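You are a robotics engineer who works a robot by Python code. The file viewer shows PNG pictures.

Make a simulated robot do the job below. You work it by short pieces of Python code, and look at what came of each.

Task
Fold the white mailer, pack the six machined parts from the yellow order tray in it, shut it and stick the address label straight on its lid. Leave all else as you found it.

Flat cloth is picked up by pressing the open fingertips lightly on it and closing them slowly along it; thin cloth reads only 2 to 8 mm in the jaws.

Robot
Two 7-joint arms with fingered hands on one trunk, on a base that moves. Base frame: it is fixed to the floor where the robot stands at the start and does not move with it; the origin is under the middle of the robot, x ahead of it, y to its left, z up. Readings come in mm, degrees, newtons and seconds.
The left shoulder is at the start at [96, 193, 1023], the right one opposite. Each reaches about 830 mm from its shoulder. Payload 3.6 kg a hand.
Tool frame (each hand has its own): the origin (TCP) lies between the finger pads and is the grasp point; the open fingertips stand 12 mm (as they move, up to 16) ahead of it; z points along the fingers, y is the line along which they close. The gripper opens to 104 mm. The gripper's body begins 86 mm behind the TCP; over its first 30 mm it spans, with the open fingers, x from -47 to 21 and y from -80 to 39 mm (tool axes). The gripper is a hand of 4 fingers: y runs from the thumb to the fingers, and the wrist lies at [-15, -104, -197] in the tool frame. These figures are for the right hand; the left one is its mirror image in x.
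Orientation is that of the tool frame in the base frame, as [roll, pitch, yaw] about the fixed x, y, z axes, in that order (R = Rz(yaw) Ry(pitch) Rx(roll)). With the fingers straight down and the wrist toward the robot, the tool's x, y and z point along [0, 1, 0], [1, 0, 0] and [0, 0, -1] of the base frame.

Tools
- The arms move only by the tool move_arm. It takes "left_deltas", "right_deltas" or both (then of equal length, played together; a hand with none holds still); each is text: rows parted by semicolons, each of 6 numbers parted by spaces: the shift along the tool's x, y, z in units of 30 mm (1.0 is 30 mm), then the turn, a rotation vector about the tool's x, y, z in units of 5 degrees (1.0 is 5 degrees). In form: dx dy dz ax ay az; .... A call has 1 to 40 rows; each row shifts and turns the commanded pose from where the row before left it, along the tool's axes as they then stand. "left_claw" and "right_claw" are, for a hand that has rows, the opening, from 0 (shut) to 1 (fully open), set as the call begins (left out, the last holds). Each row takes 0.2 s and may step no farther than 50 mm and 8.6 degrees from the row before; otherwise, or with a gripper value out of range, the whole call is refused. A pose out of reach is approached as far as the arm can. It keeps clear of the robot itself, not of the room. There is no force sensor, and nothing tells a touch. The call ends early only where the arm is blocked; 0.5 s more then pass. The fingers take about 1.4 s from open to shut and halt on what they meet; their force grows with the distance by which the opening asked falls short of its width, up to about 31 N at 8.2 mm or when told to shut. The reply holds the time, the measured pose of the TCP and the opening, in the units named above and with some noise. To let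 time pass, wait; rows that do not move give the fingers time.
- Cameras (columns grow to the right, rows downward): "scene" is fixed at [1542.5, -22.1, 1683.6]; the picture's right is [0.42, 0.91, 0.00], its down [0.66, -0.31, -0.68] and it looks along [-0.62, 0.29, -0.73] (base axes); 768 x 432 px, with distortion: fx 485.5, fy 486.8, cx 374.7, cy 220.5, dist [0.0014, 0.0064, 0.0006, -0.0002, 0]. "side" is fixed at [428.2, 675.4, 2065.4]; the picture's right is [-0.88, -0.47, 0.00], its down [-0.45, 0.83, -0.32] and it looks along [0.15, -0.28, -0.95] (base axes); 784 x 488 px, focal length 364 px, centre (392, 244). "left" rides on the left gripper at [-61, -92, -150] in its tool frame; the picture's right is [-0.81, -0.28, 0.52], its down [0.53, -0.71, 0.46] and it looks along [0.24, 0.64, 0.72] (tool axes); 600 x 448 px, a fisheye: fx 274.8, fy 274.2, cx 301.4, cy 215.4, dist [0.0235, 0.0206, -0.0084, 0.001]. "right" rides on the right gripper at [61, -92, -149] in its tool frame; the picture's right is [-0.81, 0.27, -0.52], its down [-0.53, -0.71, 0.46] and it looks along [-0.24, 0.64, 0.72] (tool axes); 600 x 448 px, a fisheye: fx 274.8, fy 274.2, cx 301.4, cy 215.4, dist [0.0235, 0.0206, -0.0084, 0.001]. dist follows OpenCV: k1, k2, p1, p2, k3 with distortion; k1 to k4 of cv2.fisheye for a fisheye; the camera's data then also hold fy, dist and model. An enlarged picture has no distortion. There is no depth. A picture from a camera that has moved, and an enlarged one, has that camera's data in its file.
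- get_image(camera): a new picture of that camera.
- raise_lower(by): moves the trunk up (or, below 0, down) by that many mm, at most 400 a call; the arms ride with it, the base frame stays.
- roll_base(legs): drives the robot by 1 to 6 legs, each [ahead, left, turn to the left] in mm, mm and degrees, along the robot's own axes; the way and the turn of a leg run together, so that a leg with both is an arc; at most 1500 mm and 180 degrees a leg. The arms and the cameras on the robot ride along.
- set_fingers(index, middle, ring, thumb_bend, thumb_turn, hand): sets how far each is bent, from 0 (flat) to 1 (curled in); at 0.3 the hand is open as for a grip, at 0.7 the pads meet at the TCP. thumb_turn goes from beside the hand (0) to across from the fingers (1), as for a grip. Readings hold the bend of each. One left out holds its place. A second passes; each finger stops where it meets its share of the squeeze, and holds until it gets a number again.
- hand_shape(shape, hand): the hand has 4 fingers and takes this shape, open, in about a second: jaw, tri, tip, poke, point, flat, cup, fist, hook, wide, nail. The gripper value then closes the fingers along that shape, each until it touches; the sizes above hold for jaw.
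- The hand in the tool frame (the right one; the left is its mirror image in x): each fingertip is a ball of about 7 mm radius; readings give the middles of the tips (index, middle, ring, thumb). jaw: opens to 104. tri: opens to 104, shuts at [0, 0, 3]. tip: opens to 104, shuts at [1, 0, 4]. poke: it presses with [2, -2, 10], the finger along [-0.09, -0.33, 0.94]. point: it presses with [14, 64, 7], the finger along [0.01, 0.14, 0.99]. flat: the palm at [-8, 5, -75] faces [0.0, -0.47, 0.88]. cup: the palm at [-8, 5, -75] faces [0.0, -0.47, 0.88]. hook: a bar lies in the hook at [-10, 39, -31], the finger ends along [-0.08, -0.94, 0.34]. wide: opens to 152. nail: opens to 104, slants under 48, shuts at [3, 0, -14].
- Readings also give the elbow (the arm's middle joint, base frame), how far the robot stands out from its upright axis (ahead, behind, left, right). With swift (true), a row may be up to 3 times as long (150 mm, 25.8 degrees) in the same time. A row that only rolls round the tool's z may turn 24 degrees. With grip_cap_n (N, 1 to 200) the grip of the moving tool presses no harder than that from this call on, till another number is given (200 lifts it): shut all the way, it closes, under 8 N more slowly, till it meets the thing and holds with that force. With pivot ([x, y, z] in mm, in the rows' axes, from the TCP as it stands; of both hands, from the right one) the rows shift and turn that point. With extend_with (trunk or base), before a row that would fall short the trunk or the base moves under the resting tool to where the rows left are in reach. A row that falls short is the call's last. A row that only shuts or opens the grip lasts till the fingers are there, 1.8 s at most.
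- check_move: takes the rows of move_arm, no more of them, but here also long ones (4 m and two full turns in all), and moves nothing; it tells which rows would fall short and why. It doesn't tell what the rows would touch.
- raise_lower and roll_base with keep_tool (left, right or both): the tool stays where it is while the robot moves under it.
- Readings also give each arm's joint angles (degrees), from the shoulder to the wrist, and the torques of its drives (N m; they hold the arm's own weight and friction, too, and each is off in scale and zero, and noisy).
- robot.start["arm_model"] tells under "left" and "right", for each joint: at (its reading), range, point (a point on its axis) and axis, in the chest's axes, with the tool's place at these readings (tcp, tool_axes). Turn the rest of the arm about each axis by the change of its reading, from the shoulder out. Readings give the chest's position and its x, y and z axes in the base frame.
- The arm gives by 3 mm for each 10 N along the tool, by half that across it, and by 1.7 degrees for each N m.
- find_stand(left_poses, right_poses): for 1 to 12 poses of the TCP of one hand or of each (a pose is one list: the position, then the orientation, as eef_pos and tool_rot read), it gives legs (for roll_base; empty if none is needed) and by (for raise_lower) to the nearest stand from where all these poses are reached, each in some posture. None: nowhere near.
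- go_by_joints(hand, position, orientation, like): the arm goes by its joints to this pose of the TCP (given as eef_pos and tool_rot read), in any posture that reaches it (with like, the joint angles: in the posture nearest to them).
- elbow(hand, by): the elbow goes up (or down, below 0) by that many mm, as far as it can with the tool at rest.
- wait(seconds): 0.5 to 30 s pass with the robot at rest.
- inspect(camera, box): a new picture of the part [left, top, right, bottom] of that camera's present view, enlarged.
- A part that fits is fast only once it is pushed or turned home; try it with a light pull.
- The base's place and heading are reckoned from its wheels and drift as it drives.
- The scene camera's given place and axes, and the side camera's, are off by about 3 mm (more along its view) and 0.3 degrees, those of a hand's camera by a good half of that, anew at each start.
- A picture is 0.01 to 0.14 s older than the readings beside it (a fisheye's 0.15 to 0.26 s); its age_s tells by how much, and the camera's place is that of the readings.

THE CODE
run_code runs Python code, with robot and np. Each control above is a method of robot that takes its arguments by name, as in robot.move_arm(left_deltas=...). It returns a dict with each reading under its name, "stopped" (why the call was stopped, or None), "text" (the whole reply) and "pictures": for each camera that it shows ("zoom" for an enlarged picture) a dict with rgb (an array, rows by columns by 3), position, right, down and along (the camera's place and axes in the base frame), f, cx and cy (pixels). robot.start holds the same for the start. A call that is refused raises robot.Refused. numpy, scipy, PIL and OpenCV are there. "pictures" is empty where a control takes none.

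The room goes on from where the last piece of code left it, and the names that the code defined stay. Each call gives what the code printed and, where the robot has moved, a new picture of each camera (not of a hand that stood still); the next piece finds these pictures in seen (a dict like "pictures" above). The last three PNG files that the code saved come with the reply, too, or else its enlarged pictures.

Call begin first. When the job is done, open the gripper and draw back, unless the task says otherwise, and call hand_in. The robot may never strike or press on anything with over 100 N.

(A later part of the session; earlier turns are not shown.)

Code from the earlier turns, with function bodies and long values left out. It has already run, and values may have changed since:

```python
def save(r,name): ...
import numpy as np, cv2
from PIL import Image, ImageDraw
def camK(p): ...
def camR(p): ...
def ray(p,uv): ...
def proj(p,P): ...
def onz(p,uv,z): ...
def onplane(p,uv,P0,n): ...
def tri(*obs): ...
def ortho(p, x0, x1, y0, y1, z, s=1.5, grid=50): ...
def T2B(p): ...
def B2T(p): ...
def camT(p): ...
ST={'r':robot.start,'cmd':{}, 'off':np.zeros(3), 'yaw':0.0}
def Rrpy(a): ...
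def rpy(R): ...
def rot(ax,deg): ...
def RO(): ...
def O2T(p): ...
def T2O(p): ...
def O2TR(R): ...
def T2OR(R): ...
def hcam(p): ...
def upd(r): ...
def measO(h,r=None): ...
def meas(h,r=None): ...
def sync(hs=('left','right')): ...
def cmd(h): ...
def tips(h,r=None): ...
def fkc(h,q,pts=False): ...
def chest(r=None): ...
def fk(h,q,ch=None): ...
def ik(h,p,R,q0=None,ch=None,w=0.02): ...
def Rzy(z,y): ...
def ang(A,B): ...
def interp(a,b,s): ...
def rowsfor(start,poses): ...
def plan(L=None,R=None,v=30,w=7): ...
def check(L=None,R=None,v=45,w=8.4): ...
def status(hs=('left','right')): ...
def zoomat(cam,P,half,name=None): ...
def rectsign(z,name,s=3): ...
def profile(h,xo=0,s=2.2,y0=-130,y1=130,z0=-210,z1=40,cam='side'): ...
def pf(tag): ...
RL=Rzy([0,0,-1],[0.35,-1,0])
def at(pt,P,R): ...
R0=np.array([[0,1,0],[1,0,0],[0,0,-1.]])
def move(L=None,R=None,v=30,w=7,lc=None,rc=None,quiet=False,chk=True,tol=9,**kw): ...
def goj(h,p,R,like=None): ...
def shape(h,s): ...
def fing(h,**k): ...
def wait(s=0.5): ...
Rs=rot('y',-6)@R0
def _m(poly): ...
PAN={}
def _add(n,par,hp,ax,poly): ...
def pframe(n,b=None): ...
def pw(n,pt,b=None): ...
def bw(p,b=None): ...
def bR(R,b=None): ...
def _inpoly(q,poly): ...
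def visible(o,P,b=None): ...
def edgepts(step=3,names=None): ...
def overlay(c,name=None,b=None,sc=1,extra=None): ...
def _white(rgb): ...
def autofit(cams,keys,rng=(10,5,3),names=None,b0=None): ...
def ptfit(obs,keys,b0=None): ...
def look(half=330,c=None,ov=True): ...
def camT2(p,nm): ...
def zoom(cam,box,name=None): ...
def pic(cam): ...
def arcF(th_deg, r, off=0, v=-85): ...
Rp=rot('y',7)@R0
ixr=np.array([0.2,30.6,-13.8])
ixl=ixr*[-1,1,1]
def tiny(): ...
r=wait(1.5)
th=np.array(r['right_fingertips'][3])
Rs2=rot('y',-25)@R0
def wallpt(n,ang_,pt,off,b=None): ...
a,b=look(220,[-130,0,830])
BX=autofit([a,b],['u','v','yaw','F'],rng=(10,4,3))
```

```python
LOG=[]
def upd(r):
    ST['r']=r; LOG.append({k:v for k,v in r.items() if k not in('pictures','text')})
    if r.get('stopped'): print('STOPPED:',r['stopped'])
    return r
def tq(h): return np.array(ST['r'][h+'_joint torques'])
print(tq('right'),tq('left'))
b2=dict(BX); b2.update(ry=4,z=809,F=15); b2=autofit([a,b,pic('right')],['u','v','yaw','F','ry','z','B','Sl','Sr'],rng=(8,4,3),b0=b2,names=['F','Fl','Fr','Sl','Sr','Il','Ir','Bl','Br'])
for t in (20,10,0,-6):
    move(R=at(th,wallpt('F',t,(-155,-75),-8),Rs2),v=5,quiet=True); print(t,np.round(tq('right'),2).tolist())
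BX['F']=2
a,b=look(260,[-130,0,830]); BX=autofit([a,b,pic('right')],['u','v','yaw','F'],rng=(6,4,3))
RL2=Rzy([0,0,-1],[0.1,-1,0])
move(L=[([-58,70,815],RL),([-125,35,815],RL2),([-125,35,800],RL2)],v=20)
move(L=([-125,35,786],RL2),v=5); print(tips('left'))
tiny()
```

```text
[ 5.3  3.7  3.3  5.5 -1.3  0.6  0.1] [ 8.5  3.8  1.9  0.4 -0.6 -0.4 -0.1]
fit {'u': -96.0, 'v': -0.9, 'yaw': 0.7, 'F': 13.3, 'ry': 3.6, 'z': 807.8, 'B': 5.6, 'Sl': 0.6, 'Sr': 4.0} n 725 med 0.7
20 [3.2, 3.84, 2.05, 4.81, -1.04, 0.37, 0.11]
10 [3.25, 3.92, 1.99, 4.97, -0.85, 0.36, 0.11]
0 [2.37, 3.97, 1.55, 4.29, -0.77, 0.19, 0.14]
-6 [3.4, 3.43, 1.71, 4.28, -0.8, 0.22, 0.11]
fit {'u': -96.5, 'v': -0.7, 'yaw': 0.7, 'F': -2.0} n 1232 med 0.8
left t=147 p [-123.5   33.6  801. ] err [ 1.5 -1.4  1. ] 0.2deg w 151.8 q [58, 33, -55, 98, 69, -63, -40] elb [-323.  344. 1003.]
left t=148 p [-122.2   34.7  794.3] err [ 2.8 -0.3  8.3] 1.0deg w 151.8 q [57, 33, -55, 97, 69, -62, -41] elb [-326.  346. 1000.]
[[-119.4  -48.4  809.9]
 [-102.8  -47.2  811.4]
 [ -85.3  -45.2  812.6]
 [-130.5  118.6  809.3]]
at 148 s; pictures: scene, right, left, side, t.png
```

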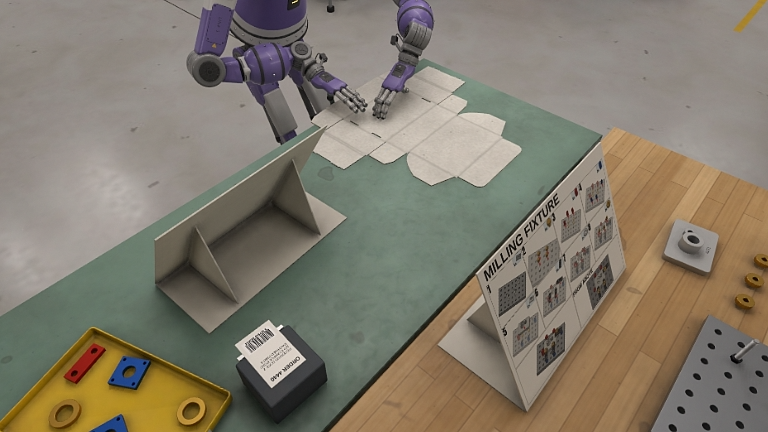

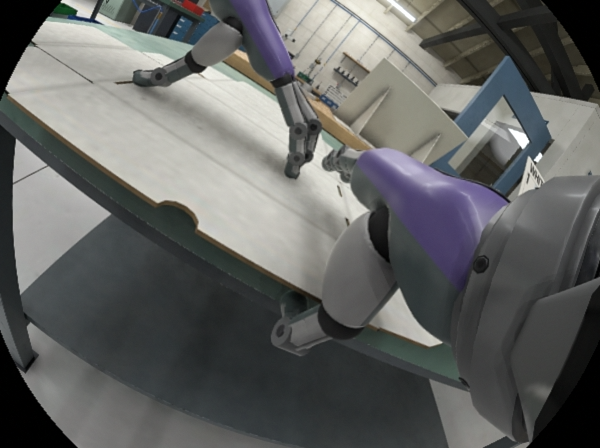

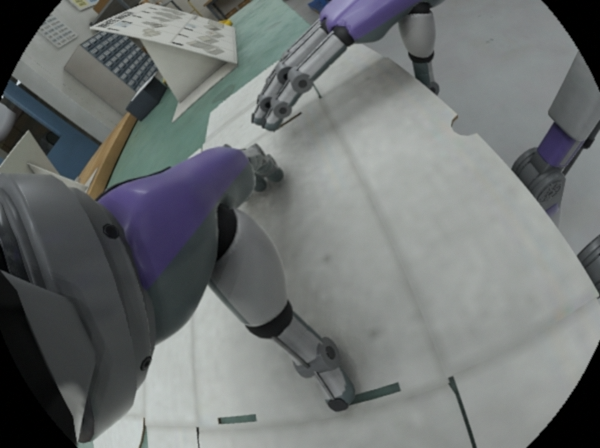

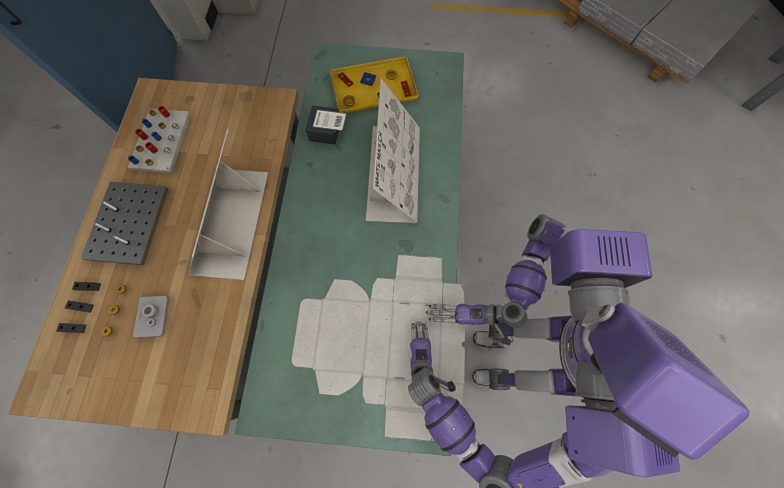

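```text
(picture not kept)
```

```python
move(R=at(th,wallpt('F',-6,(-155,-92),-8),Rs2),v=8,quiet=True)
for t in (0,10,20,30,40,50,60):
    move(R=at(th,wallpt('F',t,(-154,-92),-8),Rs2),v=5,quiet=True); print(t,np.round(tq('right'),2).tolist(),tips('right')[3]-wallpt('F',t,(-154,-92),-8))
a,b=look(260,[-130,0,830]); BX['F']=56; BX=autofit([a,b,pic('right')],['u','v','yaw','F'],rng=(10,4,3))
overlay(b,'a.png');
```

```text
0 [2.57, 5.12, 1.62, 4.43, -0.87, 0.08, 0.08] [-0.9 -0.3 -0.7]
10 [3.24, 4.58, 2.55, 4.9, -1.14, 0.19, 0.15] [-3.  -0.1 -3.5]
20 [4.41, 4.08, 3.02, 5.32, -1.43, 0.46, 0.2] [-2.2 -0.3 -2.5]
30 [4.8, 4.18, 3.82, 5.51, -1.53, 0.41, 0.18] [-1.5 -0.  -4.6]
40 [6.02, 3.86, 4.25, 5.57, -1.48, 0.6, 0.17] [-1.2  0.5 -4.9]
50 [6.05, 3.78, 4.74, 5.44, -1.53, 0.61, 0.18] [-1.   0.9 -5.5]
60 [7.02, 4.71, 5.04, 5.49, -1.51, 0.63, 0.19] [-3.8 -1.  -4.5]
fit {'u': -95.6, 'v': -1.0, 'yaw': 0.9, 'F': 53.7} n 1218 med 0.7
at 156 s; pictures: scene, right, side, a.png
```

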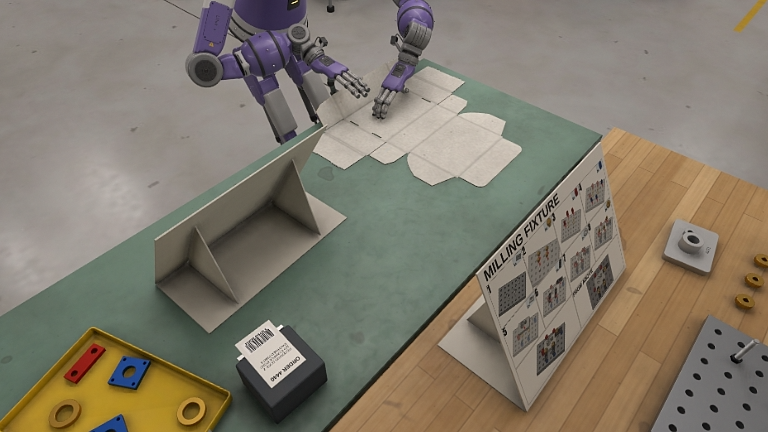

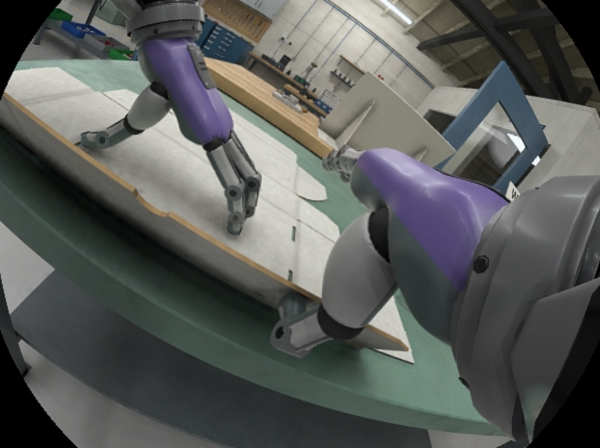

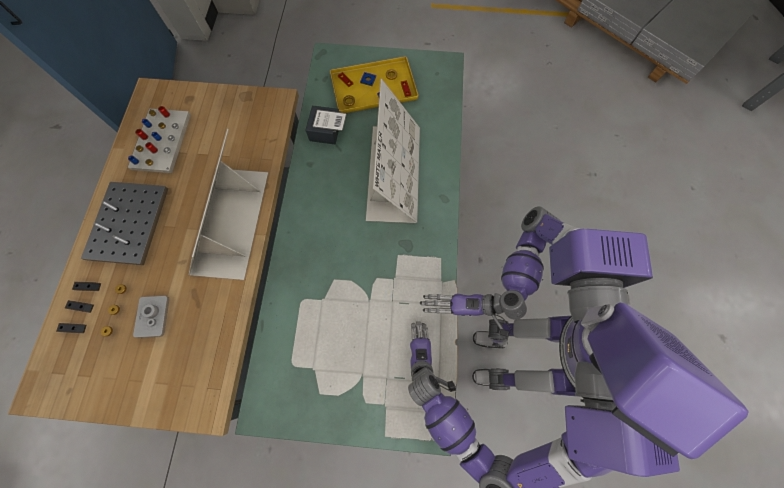

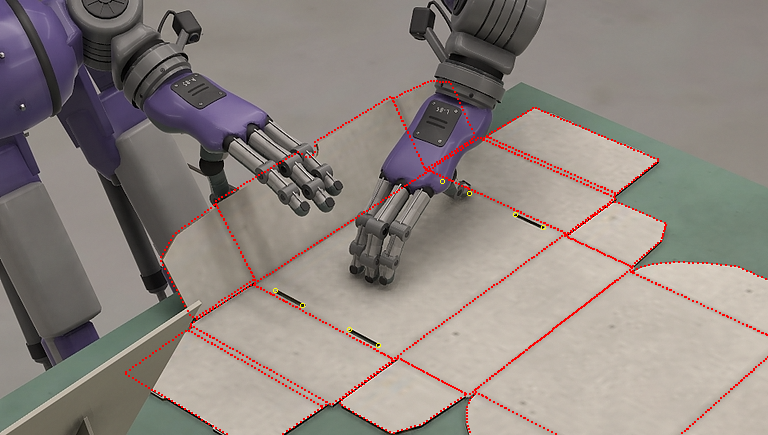

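```python
for t in (70,80,88,95):
    move(R=at(th,wallpt('F',t,(-152,-92),-8),Rs2),v=5,quiet=True); print(t,np.round(tq('right'),2).tolist(),tips('right')[3]-wallpt('F',t,(-152,-92),-8))
a,b=look(260,[-130,0,830]); BX['F']=90; BX=autofit([a,b,pic('right')],['u','v','yaw','F'],rng=(10,4,3))
for t in (85,75,65,55,45):
    move(R=at(th,wallpt('F',t,(-152,-92),-8),Rs2),v=5,quiet=True); print(t,np.round(tq('right'),2).tolist(),tips('right')[3]-wallpt('F',t,(-152,-92),-8))
a,b=look(260,[-130,0,830]); BX['F']=60; BX=autofit([a,b,pic('right')],['F'],rng=(20,10,4,3),names=['F','Fl','Fr'])
overlay(b,'a.png');
```

```text
70 [7.41, 4.0, 5.43, 4.33, -1.38, 0.58, 0.12] [-2.8  1.1 -2.1]
80 [7.92, 3.89, 5.27, 4.28, -1.42, 0.73, 0.14] [-4.2 -0.1 -3.3]
88 [8.35, 4.01, 6.05, 4.0, -1.34, 0.69, 0.14] [-3.4 -0.5 -3. ]
95 [8.43, 4.18, 6.01, 3.67, -1.25, 0.49, 0.1] [-3.3 -0.  -2.8]
fit {'u': -95.5, 'v': -0.6, 'yaw': 0.9, 'F': 92.1} n 1208 med 0.7
85 [5.93, 3.99, 3.97, 3.54, -1.06, 0.41, 0.15] [-1.8  0.6 -2.9]
75 [5.02, 5.23, 3.23, 3.69, -0.94, 0.52, 0.16] [-1.3 -0.1 -1.5]
65 [4.84, 4.23, 3.16, 4.01, -0.77, 0.37, 0.09] [-2.1 -0.3 -1.2]
55 [3.52, 4.84, 2.5, 4.44, -0.8, 0.24, 0.08] [-0.4 -0.3 -0.8]
45 [3.38, 4.28, 2.17, 4.28, -0.87, 0.21, 0.07] [-1.5  0.5  0.5]
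fit {'F': 57.0} n 267 med 1.1
at 165 s; pictures: scene, right, side, a.png
```

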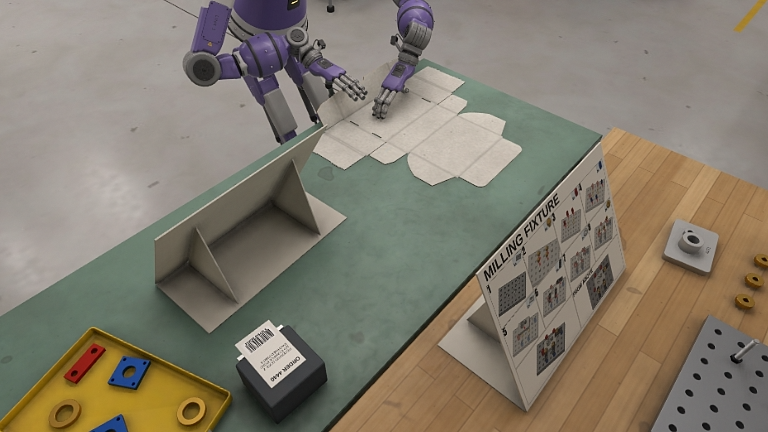

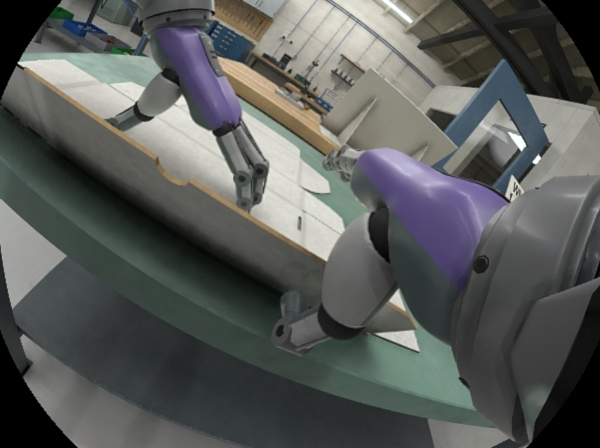

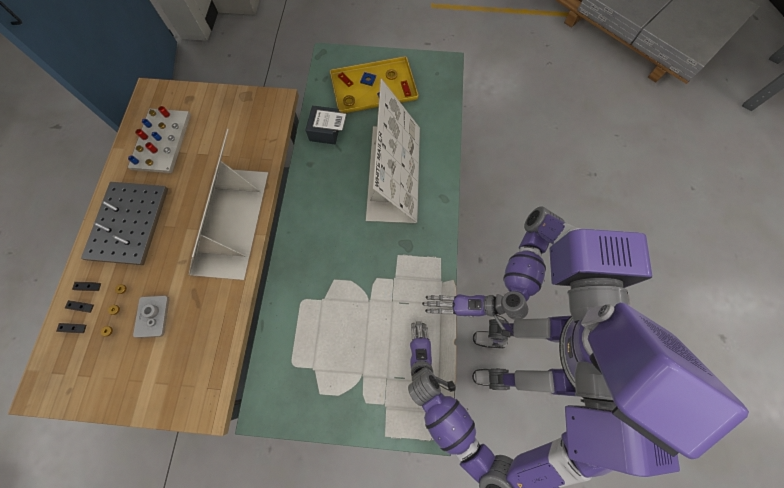

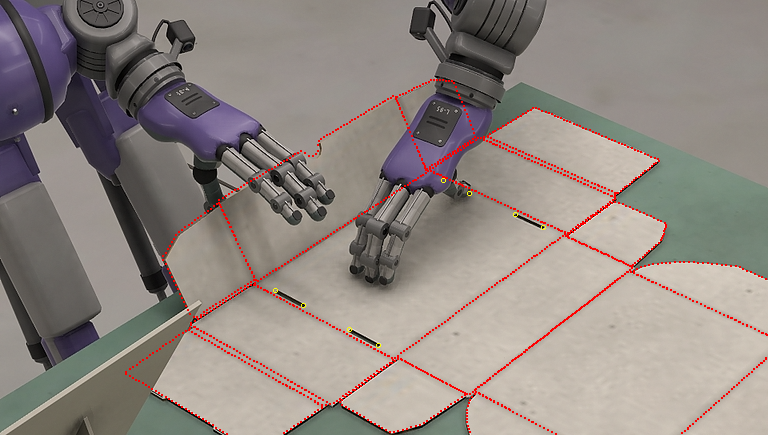

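```python
move(L=[([-125,35,815],RL2),([-76,35,815],RL2),([-76,35,800],RL2)],v=20,quiet=True)
move(L=([-76,35,784],RL2),v=5,tol=14)
move(R=[at(th,wallpt('F',t,(-152,-92),-8),Rs2) for t in (55,65,75,85,95,105,115,123,130)],v=6)
print(np.round(tq('right'),2).tolist())
a,b=look(260,[-130,0,830]); BX['F']=127; BX=autofit([a,b,pic('right')],['u','v','yaw','F'],rng=(10,4,3))
overlay(b,'a.png');
move(R=[at(th,wallpt('F',t,(-152,-92),-8),Rs2) for t in (120,110,100,90,80,70)],v=6)
a,b=look(260,[-130,0,830]); BX['F']=88; BX=autofit([a,b,pic('right')],['F'],rng=(20,10,4,3),names=['F','Fl','Fr'])
overlay(b,'b.png');
```

```text
left t=168 p [-72.1  35.4 792.3] err [3.9 0.4 8.3] 1.0deg w 151.6 q [63, 28, -55, 84, 74, -62, -49] elb [-298.  323. 1008.]
right t=172 p [-109.7  -93.   859.6] err [-2.7  1.2 -1.7] 0.3deg w 108.0 q [36, 39, -57, 128, -26, -74, 70] elb [-419. -368.  969.]
[9.56, 4.19, 6.6, 2.95, -1.11, 0.51, 0.12]
fit {'u': -94.2, 'v': -1.8, 'yaw': 1.4, 'F': 128.0} n 1267 med 1.0
right t=175 p [-174.9  -96.3  862.3] err [-1.8  1.1 -1.9] 0.3deg w 107.3 q [28, 42, -61, 137, -35, -79, 72] elb [-458. -381.  974.]
fit {'F': 84.3} n 282 med 0.9
at 175 s; pictures: scene, right, left, side, a.png, b.png
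```

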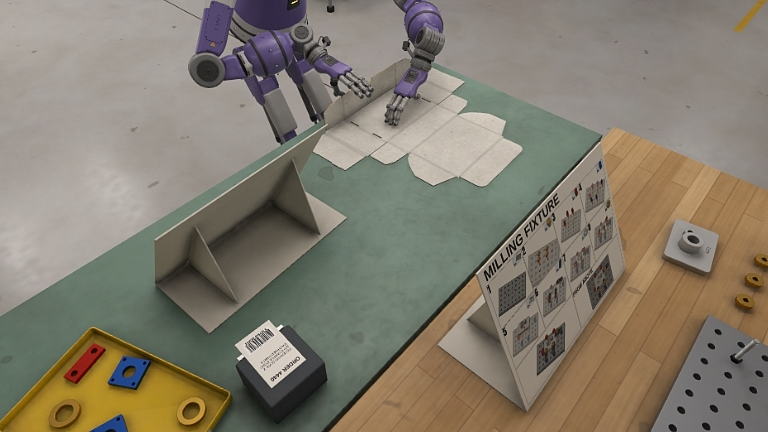

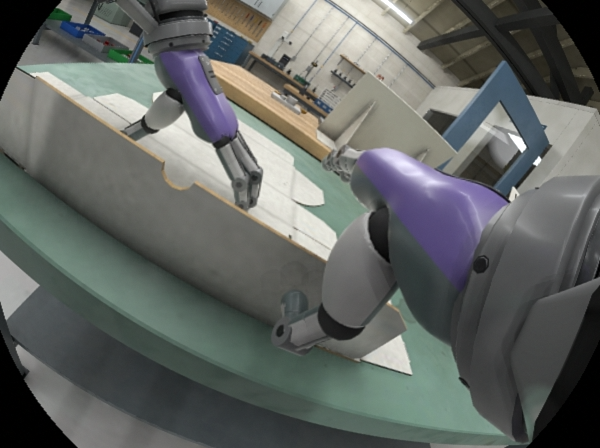

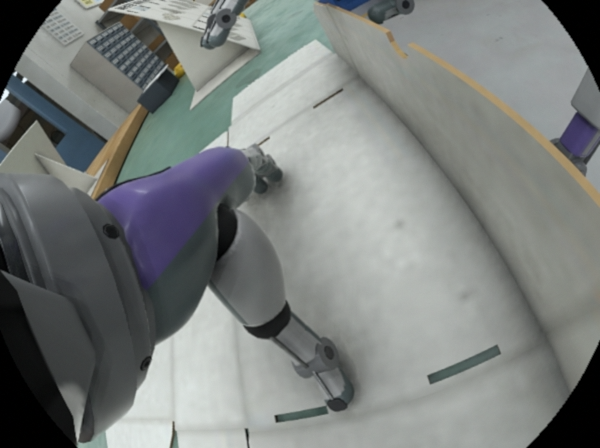

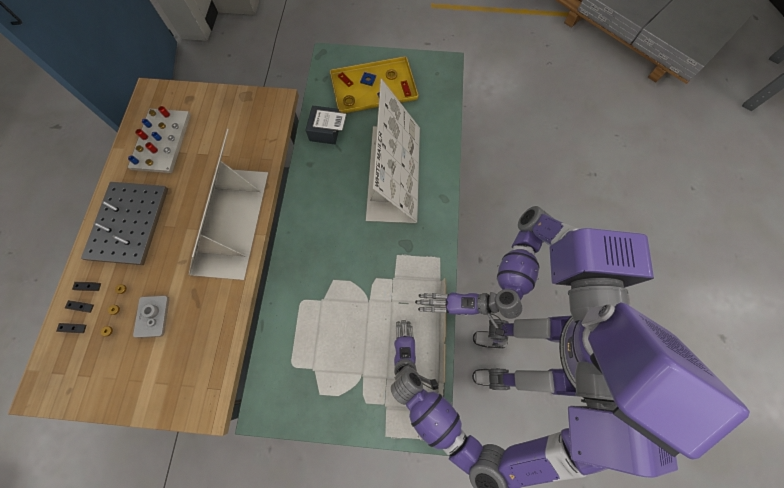

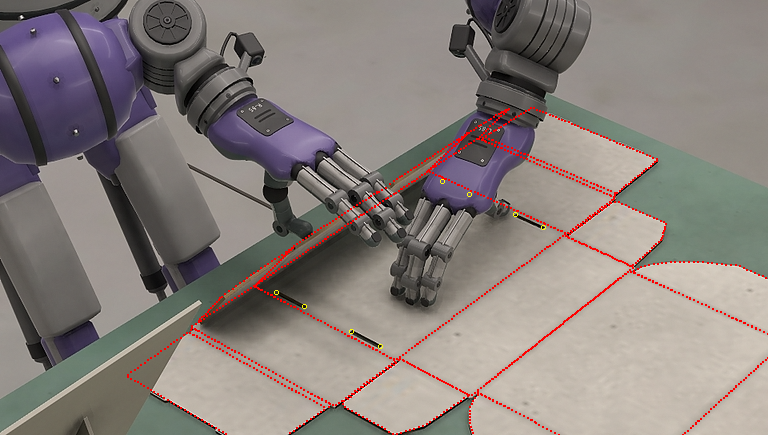

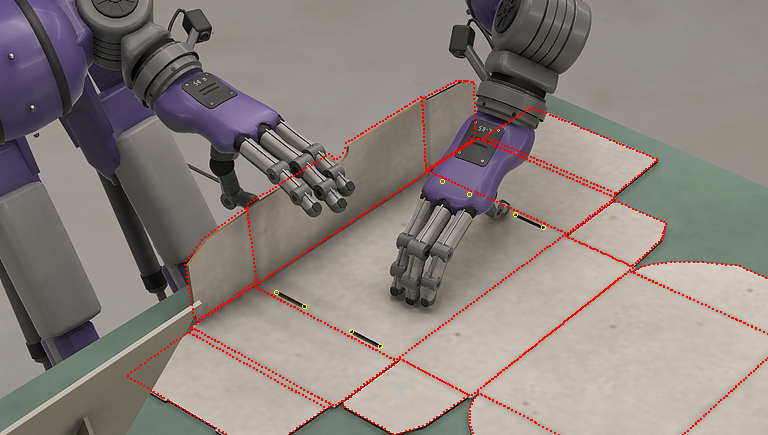

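```python
wait(30)
a,b=look(260,[-130,0,830]); BX=autofit([a,b,pic('right'),pic('left')],['F'],rng=(6,3),names=['F','Fl','Fr'])
move(R=[at(th,wallpt('F',t,(-152,-95),-8),Rs2) for t in (80,90,100,110,120,130,138)],v=6)
a,b=look(260,[-130,0,830]); BX['F']=135; BX=autofit([a,b,pic('right'),pic('left')],['u','v','yaw','F'],rng=(8,4,3))
move(R=[at(th,wallpt('F',t,(-152,-95),-8),Rs2) for t in (125,110,100,90,80,70)],v=8)
a,b=look(260,[-130,0,830]); BX['F']=89; BX=autofit([a,b,pic('right'),pic('left')],['F'],rng=(10,4,3),names=['F','Fl','Fr'])
tiny()
```

```text
fit {'F': 84.3} n 334 med 1.2
right t=209 p [-99.9 -97.5 854.3] err [-2.9  1.1 -1.3] 0.3deg w 108.3 q [37, 39, -56, 126, -24, -72, 70] elb [-414. -367.  973.]
fit {'u': -95.1, 'v': -1.1, 'yaw': 1.3, 'F': 140.0} n 1567 med 0.8
right t=212 p [-176.1  -98.7  862.3] err [-2.   0.7 -1.9] 0.4deg w 107.0 q [27, 42, -60, 138, -35, -78, 72] elb [-459. -381.  973.]
fit {'F': 94.2} n 367 med 1.1
at 212 s; pictures: scene, side, t.png
```

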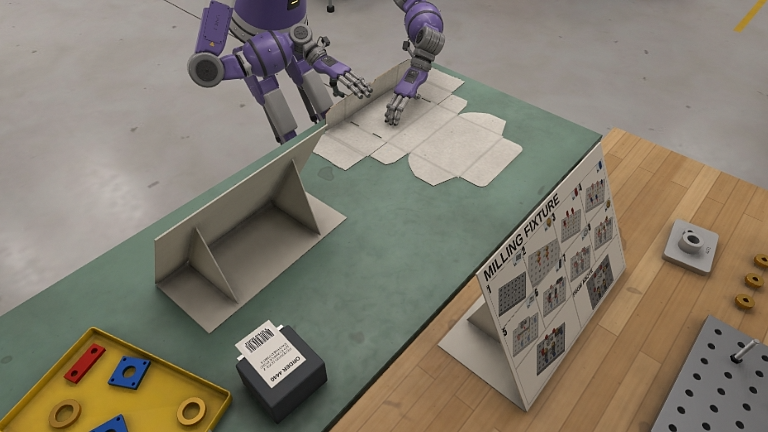

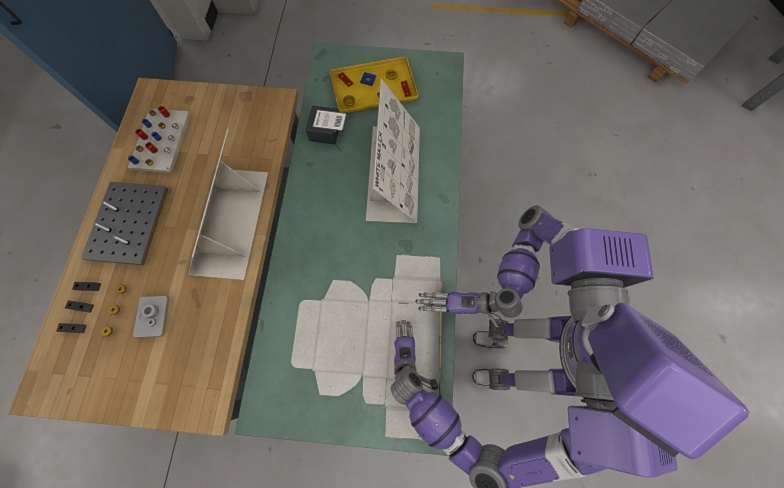

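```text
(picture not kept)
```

```python
def Rflat(d,n):
    d=np.array(d,float); d/=np.linalg.norm(d); n=np.array(n,float); n=n-d*(n@d); n/=np.linalg.norm(n)
    return Rzy(0.685*d+0.73*n,0.73*d-0.685*n)
def chestat(u,v,dz):
    # dz relative to the start height
    pit=36.8-dz*0.067; return np.array([u+79-0.22*dz,v,1035+0.965*dz]),rot('y',pit)
def backpose(w,b,tip,r=68,vv=95,off=-8):
    roll=np.interp(w,[-20,0,90,140],[5,15,80,105]); beta=np.interp(w,[0,90,140],[10,15,28]); dn=np.interp(w,[0,60,100,140],[0,0,12,5])
    nin=np.array([-np.sin(np.radians(w)),0,np.cos(np.radians(w))]); n=np.array([-np.sin(np.radians(roll)),0,np.cos(np.radians(roll))])
    d=np.array([0,-1,0])*np.cos(np.radians(beta))+nin*np.sin(np.radians(beta))+[0,0,-np.sin(np.radians(dn))]
    return at(tip,wallpt('B',w,(84.2+r,vv),off,b),bR(Rflat(d,n),b))
mt=np.array([11,84,-8.])
for yaw,u0,v0 in ((45,-80,165),(60,-70,165)):
  b=dict(BX); b.update(u=u0,v=v0,yaw=yaw)
  print('yaw',yaw,wallpt('B',0,(152,95),0,b))
  for (ru,rv,dz) in ((-545,200,100),(-545,200,150),(-600,200,100)):
    ch=chestat(ru,rv,dz); q=[30,30,0,90,-60,30,0]; print(' stand',ru,rv,dz)
    for w in (-10,30,60,90,136):
        p,R=backpose(w,b,mt); q,e=ik('left',p,R,q0=q,ch=ch); P=fk('left',q,ch)[2]; print('   ',w,q.round(),round(e,1),'elb',P[3].round(),'wr',P[6].round())
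    for P in ((-4,0,812),(-90,0,830)):
        q,e=ik('right',bw(P,b),bR(R0,b),q0=[50,40,-50,100,30,-70,40],ch=ch); print('    R',q.round(),round(e,1))
tiny()
```

```text
yaw 45 [-39.7 339.7 802. ]
 stand -545 200 100
    -10 [  21.    4.   18.   87.  -57.   70. -121.] 0.0 elb [-495.  423.  811.] wr [-197.  479.  746.]
    30 [  24.    8.   18.   91.  -61.   77. -136.] 0.0 elb [-477.  447.  813.] wr [-177.  497.  790.]
    60 [  24.   11.   18.   99.  -67.   80. -146.] 0.0 elb [-476.  462.  816.] wr [-176.  496.  830.]
    90 [  22.   18.   15.  116.  -81.   79. -142.] 0.0 elb [-482.  496.  826.] wr [-188.  480.  900.]
    136 [  24.   24.    7.  128.  -95.   83. -141.] 0.0 elb [-473.  523.  837.] wr [-202.  438.  940.]
    R [ 69.  36. -51. 120.  44. -75.  18.] 0.0
    R [ 61.  52. -45. 136.  49. -73.  21.] 0.0
 stand -545 200 150
    -10 [  23.    5.   18.   71.  -56.   75. -130.] 0.0 elb [-475.  426.  859.] wr [-197.  479.  746.]
    30 [  25.    8.   17.   77.  -61.   81. -145.] 0.0 elb [-465.  447.  863.] wr [-177.  497.  790.]
    60 [  23.   11.   16.   87.  -67.   82. -155.] 0.0 elb [-471.  459.  865.] wr [-176.  496.  830.]
    90 [  20.   16.   13.  107.  -82.   79. -152.] 0.0 elb [-490.  485.  871.] wr [-188.  480.  900.]
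    136 [  19.   21.    5.  120.  -98.   81. -151.] 0.0 elb [-491.  508.  880.] wr [-202.  438.  940.]
    R [ 63.  36. -55. 113.  41. -67.  15.] 0.0
    R [ 55.  52. -50. 129.  44. -65.  18.] 0.0
 stand -600 200 100
    -10 [  30.    6.   16.   77.  -58.   68. -122.] 0.0 elb [-497.  432.  812.] wr [-197.  479.  746.]
    30 [  34.   10.   15.   81.  -62.   75. -137.] 0.0 elb [-479.  455.  818.] wr [-177.  497.  790.]
    60 [  34.   13.   14.   88.  -67.   78. -148.] 0.0 elb [-479.  471.  822.] wr [-176.  496.  830.]
    90 [  32.   20.    9.  106.  -82.   77. -143.] 0.0 elb [-485.  504.  832.] wr [-188.  480.  900.]
    136 [  34.   26.    1.  118.  -95.   81. -142.] 0.0 elb [-475.  530.  844.] wr [-202.  438.  940.]
    R [ 73.  32. -50. 108.  48. -73.  10.] 0.0
    R [ 66.  47. -44. 124.  53. -72.  13.] 0.0
yaw 60 [-76.3 344.1 802. ]
 stand -545 200 100
    -10 [   9.   -9.   22.  100.  -59.   63. -128.] 0.0 elb [-559.  353.  823.] wr [-264.  438.  746.]
    30 [  10.   -4.   23.  106.  -65.   67. -140.] 0.0 elb [-551.  383.  819.] wr [-250.  460.  790.]
    60 [  10.   -0.   21.  115.  -73.   69. -149.] 0.0 elb [-555.  401.  820.] wr [-249.  460.  830.]
    90 [   9.    5.   18.  132.  -94.   70. -139.] 0.0 elb [-559.  431.  823.] wr [-256.  441.  900.]
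    136 [  13.   11.    7.  142. -115.   79. -133.] 0.0 elb [-535.  456.  821.] wr [-259.  397.  940.]
    R [ 71.  36. -49. 113.  58. -72.  -3.] 0.0
    R [ 63.  51. -41. 125.  66. -70.  -5.] 0.0
 stand -545 200 150
    -10 [  11.   -8.   24.   85.  -57.   68. -136.] 0.0 elb [-541.  359.  865.] wr [-264.  438.  746.]
    30 [  11.   -4.   23.   94.  -64.   72. -149.] 0.0 elb [-540.  383.  863.] wr [-250.  460.  790.]
    60 [   9.   -1.   21.  103.  -72.   72. -158.] 0.0 elb [-549.  396.  865.] wr [-249.  460.  830.]
    90 [   6.    3.   17.  122.  -93.   70. -150.] 0.0 elb [-566.  417.  870.] wr [-256.  441.  900.]
    136 [   7.    7.    7.  134. -116.   76. -144.] 0.0 elb [-557.  435.  870.] wr [-259.  397.  940.]
    R [ 65.  35. -53. 106.  56. -65.  -7.] 0.0
    R [ 58.  50. -46. 119.  63. -63. -10.] 0.0
 stand -600 200 100
    -10 [  17.   -7.   20.   93.  -61.   59. -128.] 0.0 elb [-568.  366.  812.] wr [-264.  438.  746.]
    30 [  19.   -1.   20.   99.  -66.   64. -140.] 0.0 elb [-559.  398.  810.] wr [-250.  460.  790.]
    60 [  19.    3.   18.  107.  -74.   65. -148.] 0.0 elb [-560.  419.  811.] wr [-249.  460.  830.]
    90 [  18.   10.   13.  124.  -96.   66. -136.] 0.0 elb [-560.  452.  816.] wr [-256.  441.  900.]
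    136 [  23.   16.    2.  133. -115.   76. -130.] 0.0 elb [-532.  478.  820.] wr [-259.  397.  940.]
    R [ 75.  30. -47.  99.  60. -72. -12.] 0.0
    R [ 68.  44. -40. 112.  68. -73. -13.] 0.0
at 212 s; pictures: t.png
```

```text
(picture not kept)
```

```python
lib6 = r'''
def _chain(base,tip,Ls,side,rat):
    # planar chain, bowed toward 'side'
    d=tip-base; D=np.linalg.norm(d); e=d/D; n=side-e*(side@e); n/=np.linalg.norm(n)
    best=None
    for k in np.radians(np.arange(0,100,2.)):
        a=np.array([0,-k,-k-k*rat]); pts=np.cumsum(np.c_[np.cos(a),np.sin(a)]*np.array(Ls)[:,None],0)
        if np.linalg.norm(pts[-1])<=D: break
    ph=-np.arctan2(pts[-1,1],pts[-1,0]); c,s=np.cos(ph),np.sin(ph); pts=pts@np.array([[c,s],[-s,c]])*D/np.linalg.norm(pts[-1])
    return [base]+[base+e*a+n*b for a,b in pts]
def handsph(h,ft=None):
    ft=np.array(ST['r'][h+'_fingertips'] if ft is None else ft,float).copy(); sg=1 if h=='right' else -1; ft[:,0]*=sg
    S=[('wrist',(-15,-104,-197),46),('wrist',(-15,-80,-165),38),('hbase',(-15,-60,-136),35),('cam',(61,-95,-160),20),('cam',(40,-75,-140),10)]
    for x in (-27,-11,5):
        for y,z,r in ((-38,-112,18),(-12,-104,18),(12,-93,16),(32,-83,11)): S.append(('palm',(x,y,z),r))
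    for i,(nm,x) in enumerate((('index',9),('middle',-11),('ring',-30))):
        b=np.array([x,35+(5 if i==1 else 0),-82.]); e=ft[i]-b; side=np.array([0,e[2],-e[1]])
        P=_chain(b,ft[i],(46+(3 if i==1 else 0),25,17),side,0.7)
        for j in range(3):
            for s in ((.25,.5,.75,1) if j==0 else (.5,1)): S.append((nm+('tip' if j==2 else ''),P[j]+(P[j+1]-P[j])*s,7 if j==2 else 8))
    b=np.array([5,-22,-98.]); e=ft[3]-b; side=np.array([0.6,-e[2],e[1]]) if ft[3][0]<25 else np.array([1,-1,0.])
    P=_chain(b,ft[3],(50,33,21),side,1.0)
    for j in range(3):
        for s in (.5,1): S.append(('thumb'+('tip' if j==2 else ''),P[j]+(P[j+1]-P[j])*s,(15 if s<1 else 11) if j==0 else (7 if j==2 else 8)))
    return [s[0] for s in S],np.array([s[1] for s in S],float)*[sg,1,1],np.array([s[2] for s in S],float)
def polydist(Q,poly):
    ins=_inpoly(Q,poly); dm=np.full(len(Q),1e9)
    for a,c in zip(poly,np.roll(poly,-1,0)):
        e=c-a; t=np.clip(((Q-a)@e)/(e@e),0,1); dm=np.minimum(dm,np.linalg.norm(Q-a-t[:,None]*e,axis=1))
    return np.where(ins,abs(Q[:,2]),dm)
def boxdist(Q,lo,hi):
    d=np.maximum(np.array(lo)-Q,Q-np.array(hi)); return np.linalg.norm(np.maximum(d,0),axis=1)+np.minimum(d.max(1),0)
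def signdist(Q):
    A=np.array([-73.6,-425,803.]); ex=np.array([0.034,-1,0]); ey=np.array([0.5,0.017,0.866]); ez=np.cross(ex,ey); L=(Q-A)@np.array([ex,ey,ez]).T
    return np.minimum(boxdist(L,(0,0,-2),(420,305,2)),boxdist(Q,(-70,-810,800),(130,-420,808)))
def armsph(h,pose,ft=None,q0=None,ch=None,arm=True):
    nm,C,r=handsph(h,ft); W=pose[0]+C@pose[1].T; q=None; e=0
    if arm:
        q,e=ik(h,pose[0],pose[1],q0=q0,ch=ch); P=fk(h,q,ch)[2]; el=P[3]; wr=pose[0]+pose[1]@C[0]
        for s,rr in ((0,45),(.25,42),(.5,55),(.7,55)): nm=nm+['fore']; W=np.vstack([W,el+(wr-el)*s]); r=np.r_[r,rr]
    return nm,W,r,q,e
def clear(h,pose,b=None,ft=None,q0=None,ch=None,lim=12,arm=True,other=None):
    b=dict(b or BX); b['z']-=1
    nm,W,r,q,e=armsph(h,pose,ft,q0,ch,arm); res={}
    def put(n,d):
        for i in np.where(d<lim)[0]:
            k=nm[i]+'-'+n; res[k]=min(res.get(k,99),int(round(d[i])))
    for n in PAN:
        R,t=pframe(n,b); put(n,polydist((W-t)@R,PAN[n]['poly'])-r-1)
    put('table',boxdist(W,(-227,-1260,760),(440,330,801))-r); put('SIGN',signdist(W)-r-15)
    if other is not None:
        n2,W2,r2=other[:3]; D=np.linalg.norm(W[:,None]-W2[None],axis=2)-r[:,None]-r2[None]; put('OTHER',D.min(1)-5)
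    return res,q,e
def setb(b=None,**k):
    b=dict(b or BX); b.update(k); return b
'''
open('lib6.py','w').write(lib6); exec(lib6)
move(L=([-76,60,900],RL2),R=at(th,[-215,-100,900],Rs2),v=25,quiet=True)
shape('right','jaw')
move(L=([-60,300,1000],rot('y',-15)@R0),R=(bw([-82,-35,925]),bR(R0)),rc=0.45)
a,b=look(300); BX=autofit([a,b],['u','v','yaw','F'],rng=(6,3))
g=pw('F',(-146,-35)); print(g)
move(R=(g,bR(R0)),v=15)
move(R=(None,None),rc=0,grip_cap_n=14); print(ST['r']['right_fingertips'])
zoomat('scene',g,90,'a.png');
```

```text
right hand would fall short: row 1, 3 (row 1: joint 4 at its end (1 is at the shoulder); short by 6.0 mm and 2.0 degrees; another posture of the arm reaches the last pose; with extend_with the robot looks for a place from which the rows are in reach)

Traceback (most recent call last):
  File "code37", line 61, in <module>
    move(L=([-60,300,1000],rot('y',-15)@R0),R=(bw([-82,-35,925]),bR(R0)),rc=0.45)
    ~~~~^^^^^^^^^^^^^^^^^^^^^^^^^^^^^^^^^^^^^^^^^^^^^^^^^^^^^^^^^^^^^^^^^^^^^^^^^
RuntimeError: not in reach
at 215 s; pictures: scene, right, left, side
```

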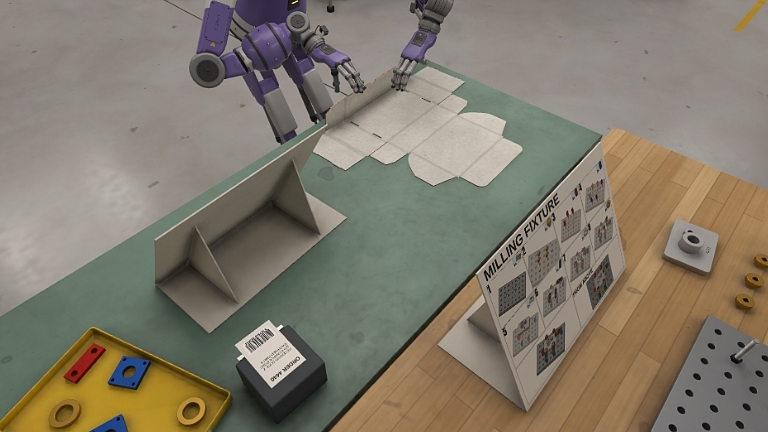

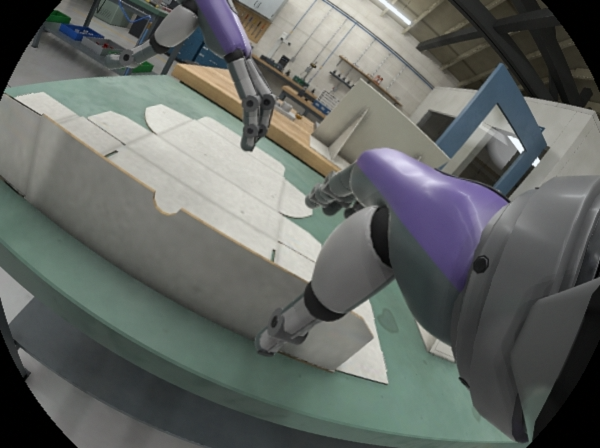

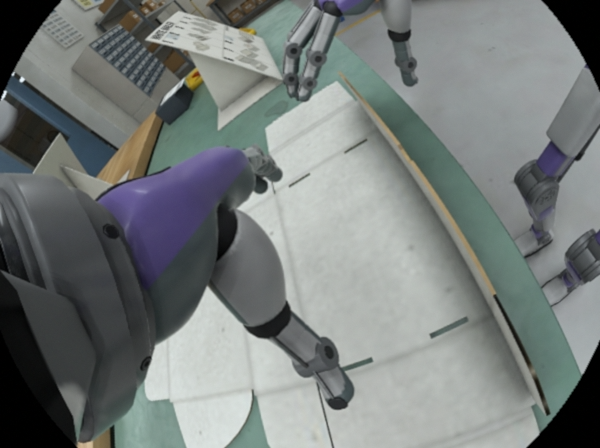

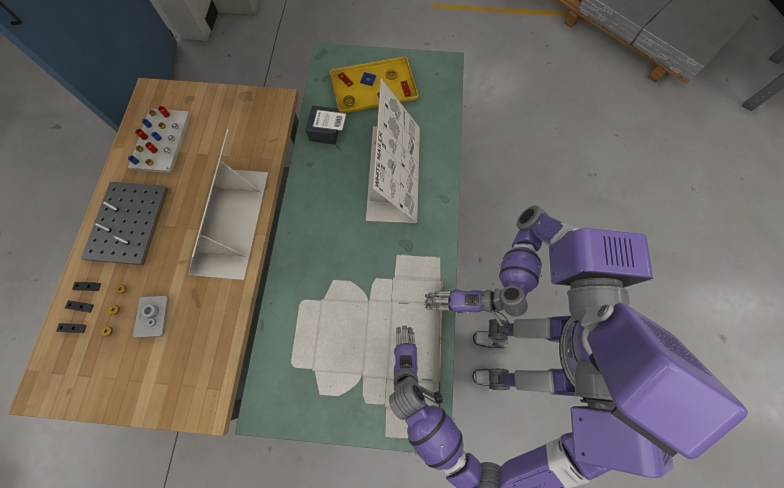

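```python
p,R=cmd('right')
move(L=([-60,260,1000],rot('y',-15)@R0),R=(p+[40,20,40],R))
r=upd(robot.roll_base(legs=[[-45,150,0]])); sync(); print(O2T(r['robot x, y, heading'][:2]+[0]),r['robot x, y, heading'])
move(L=([-90,260,980],R0),R=([-140,-60,950],R0)); wait(.5)
def recal(cams=('left','right'),names=None,apply=True):
    a,b=look(320); ref=autofit([a,b],['u','v','yaw'],rng=(6,3),names=names)
    f=autofit([pic(c) for c in cams],['u','v','yaw'],rng=(12,6,3),b0=ref,names=names)
    dy=ref['yaw']-f['yaw']; Rz=rot('z',dy)
    if apply:
        ST['off']=Rz@(ST['off']-[f['u'],f['v'],0])+[ref['u'],ref['v'],0]; ST['yaw']+=dy
    BX.update(ref); print('off',ST['off'],ST['yaw'])
recal(); tiny()
```

```text
right hand would fall short: row 1 (row 1: joint 4 at its end (1 is at the shoulder); short by 5.0 mm and 0.0 degrees; another posture of the arm reaches the last pose; with extend_with the robot looks for a place from which the rows are in reach)

Traceback (most recent call last):
  File "code38", line 3, in <module>
    move(L=([-60,260,1000],rot('y',-15)@R0),R=(p+[40,20,40],R))
    ~~~~^^^^^^^^^^^^^^^^^^^^^^^^^^^^^^^^^^^^^^^^^^^^^^^^^^^^^^^
RuntimeError: not in reach
at 215 s; pictures: scene, side
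```

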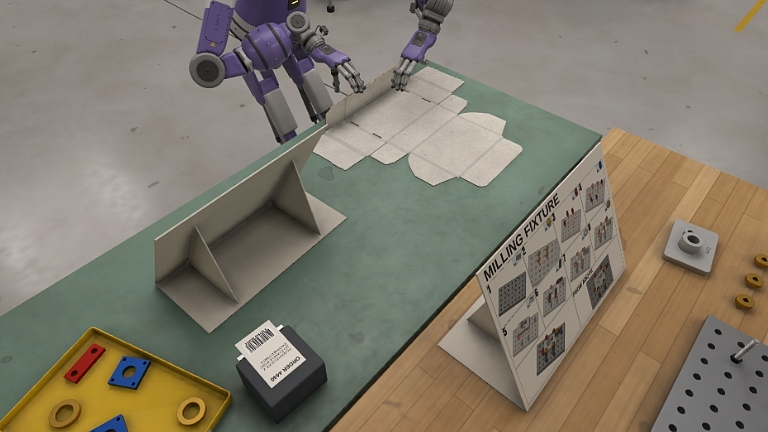

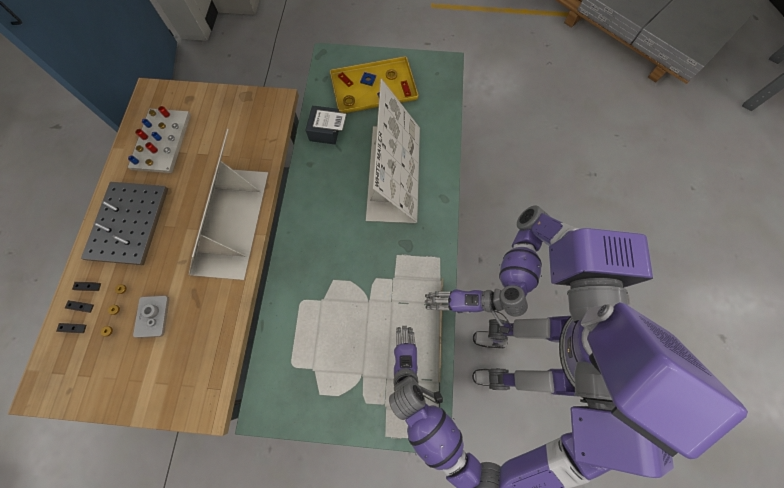

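```python
print(tips('right')); status()
move(L=([-60,260,1000],rot('y',-15)@R0))
r=upd(robot.roll_base(legs=[[-45,150,0]])); sync(); print(O2T(r['robot x, y, heading'][:2]+[0]),r['robot x, y, heading']); status()
def recal(cams=('left','right'),names=None,apply=True):
    a,b=look(320); ref=autofit([a,b],['u','v','yaw'],rng=(6,3),names=names)
    f=autofit([pic(c) for c in cams],['u','v','yaw'],rng=(12,6,3),b0=ref,names=names)
    dy=ref['yaw']-f['yaw']; Rz=rot('z',dy)
    if apply:
        ST['off']=Rz@(ST['off']-[f['u'],f['v'],0])+[ref['u'],ref['v'],0]; ST['yaw']+=dy
    BX.update(ref); print('off',ST['off'],ST['yaw'])
p,R=cmd('right')
move(L=([-90,260,980],R0),R=[(p+[10,40,10],R),(p+[15,50,35],R),([-150,60,945],R0)]); wait(.5)
recal(); tiny()
```

```text
[[-125.5  -93.5  917.5]
 [-123.1 -110.2  917.8]
 [-121.9 -127.3  924.3]
 [-231.5  -99.   870. ]]
left t=215 p [-73.6  62.1 900. ] err [2.4 2.1 0. ] 0.1deg w 151.5 q [69, 35, -50, 98, 79, -74, -39] elb [-286.  355. 1046.]
right t=215 p [-180.   -99.5  895.8] err [ 0.4  1.3 -4.8] 0.3deg w 99.2 q [28, 42, -58, 144, -32, -83, 68] elb [-455. -382.  974.]
left t=218 p [ -59.5  259.2 1000.7] err [ 0.5 -0.8  0.7] 0.3deg w 151.5 q [44, 63, -22, 133, 32, -72, 50] elb [-413.  466. 1084.]
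[-592.6  154.4    0. ] [-110.2, 507.5, 23.3]
left t=220 p [-103.2  408.8  999.5] err [0. 0. 0.] 0.0deg w 151.5 q [44, 63, -22, 133, 32, -72, 50] elb [-457.  619. 1087.]
right t=220 p [-221.9   52.2  895.7] err [0. 0. 0.] 0.0deg w 103.7 q [28, 42, -58, 144, -32, -84, 67] elb [-495. -228.  977.]
left t=222 p [-90.4 257.9 978.8] err [-0.4 -2.1 -1.2] 0.1deg w 151.5 q [67, 30, -42, 120, 27, -102, 51] elb [-329.  485. 1028.]
right t=222 p [-151.3   59.7  946. ] err [-1.3 -0.3  1. ] 0.4deg w 103.7 q [51, 24, -36, 131, 13, -109, 45] elb [-380. -150.  969.]
fit {'u': -94.6, 'v': -1.7, 'yaw': 1.4} n 1034 med 0.5
fit {'u': -91.6, 'v': 2.1, 'yaw': 1.0} n 1068 med 1.2
off [-8.5  1.4  0. ] 0.3958291537731947
at 223 s; pictures: scene, right, left, side, t.png
```

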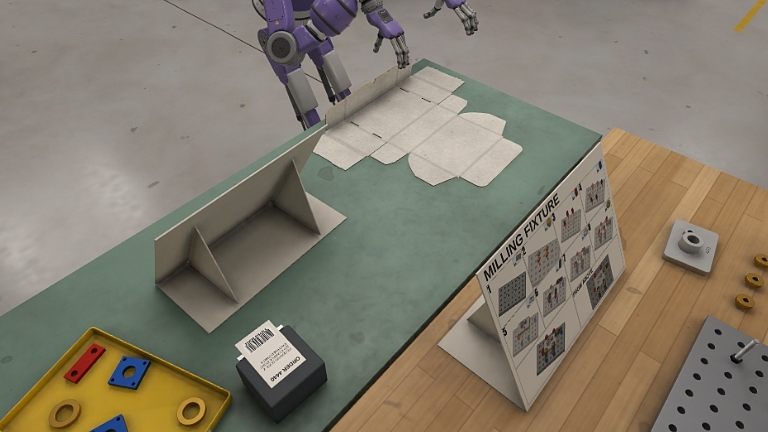

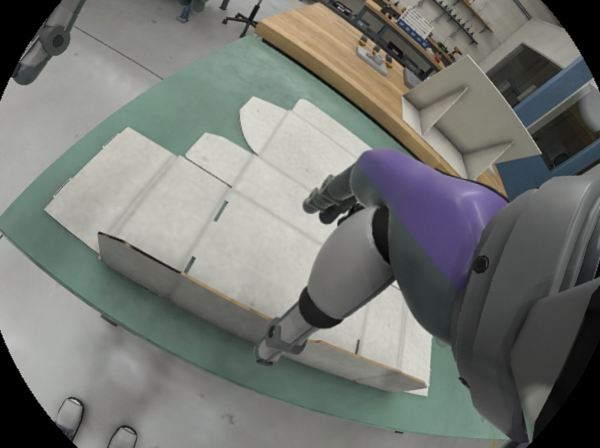

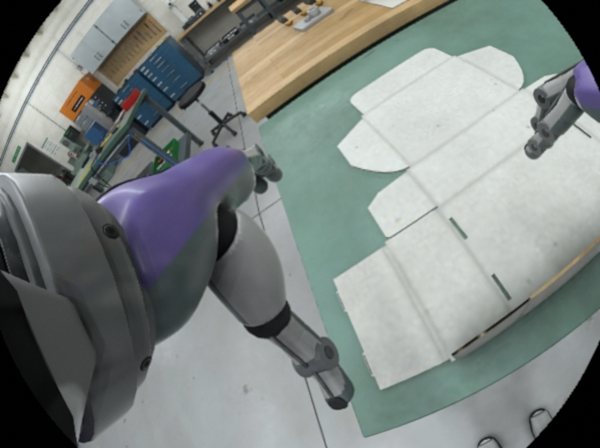

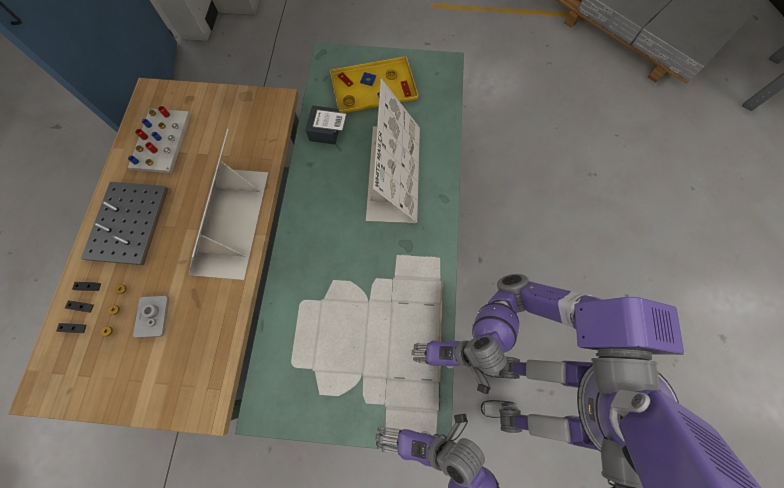

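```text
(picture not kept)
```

```python
g=pw('F',(-143,-35),setb(z=802)); print(g)
move(L=([-120,420,1000],rot('y',-20)@R0),R=(g+[0,0,55],bR(R0)),rc=0.45)
move(R=(g,bR(R0)),v=15)
move(R=(None,None),rc=0,grip_cap_n=14); print(ST['r']['right_fingertips'])
zoomat('scene',g,90,'a.png');
```

```text
[-173.6  -38.6  860.6]
left t=225 p [-119.6  420.6  998.6] err [ 0.4  0.6 -1.4] 0.3deg w 151.5 q [34, 70, -18, 136, 27, -62, 56] elb [-497.  630. 1110.]
right t=225 p [-174.9  -38.5  917.6] err [-1.4  0.2  2. ] 0.2deg w 46.3 q [34, 41, -21, 137, 23, -94, 41] elb [-461. -242.  985.]
right t=226 p [-175.3  -39.7  863.2] err [-1.7 -1.1  2.6] 0.2deg w 46.3 q [28, 40, -24, 131, 17, -83, 40] elb [-490. -237.  977.]
right t=228 p [-175.2  -39.5  863.6] err [-1.6 -0.9  3. ] 0.2deg w 0.0 q [28, 40, -24, 131, 17, -83, 40] elb [-490. -237.  977.]
[[5.1, 4.3, 4.5], [-10.3, 5.3, 3.9], [-27.3, 4.1, 0.6], [-0.2, -10.0, 3.7]]
at 228 s; pictures: scene, right, left, side, a.png
```

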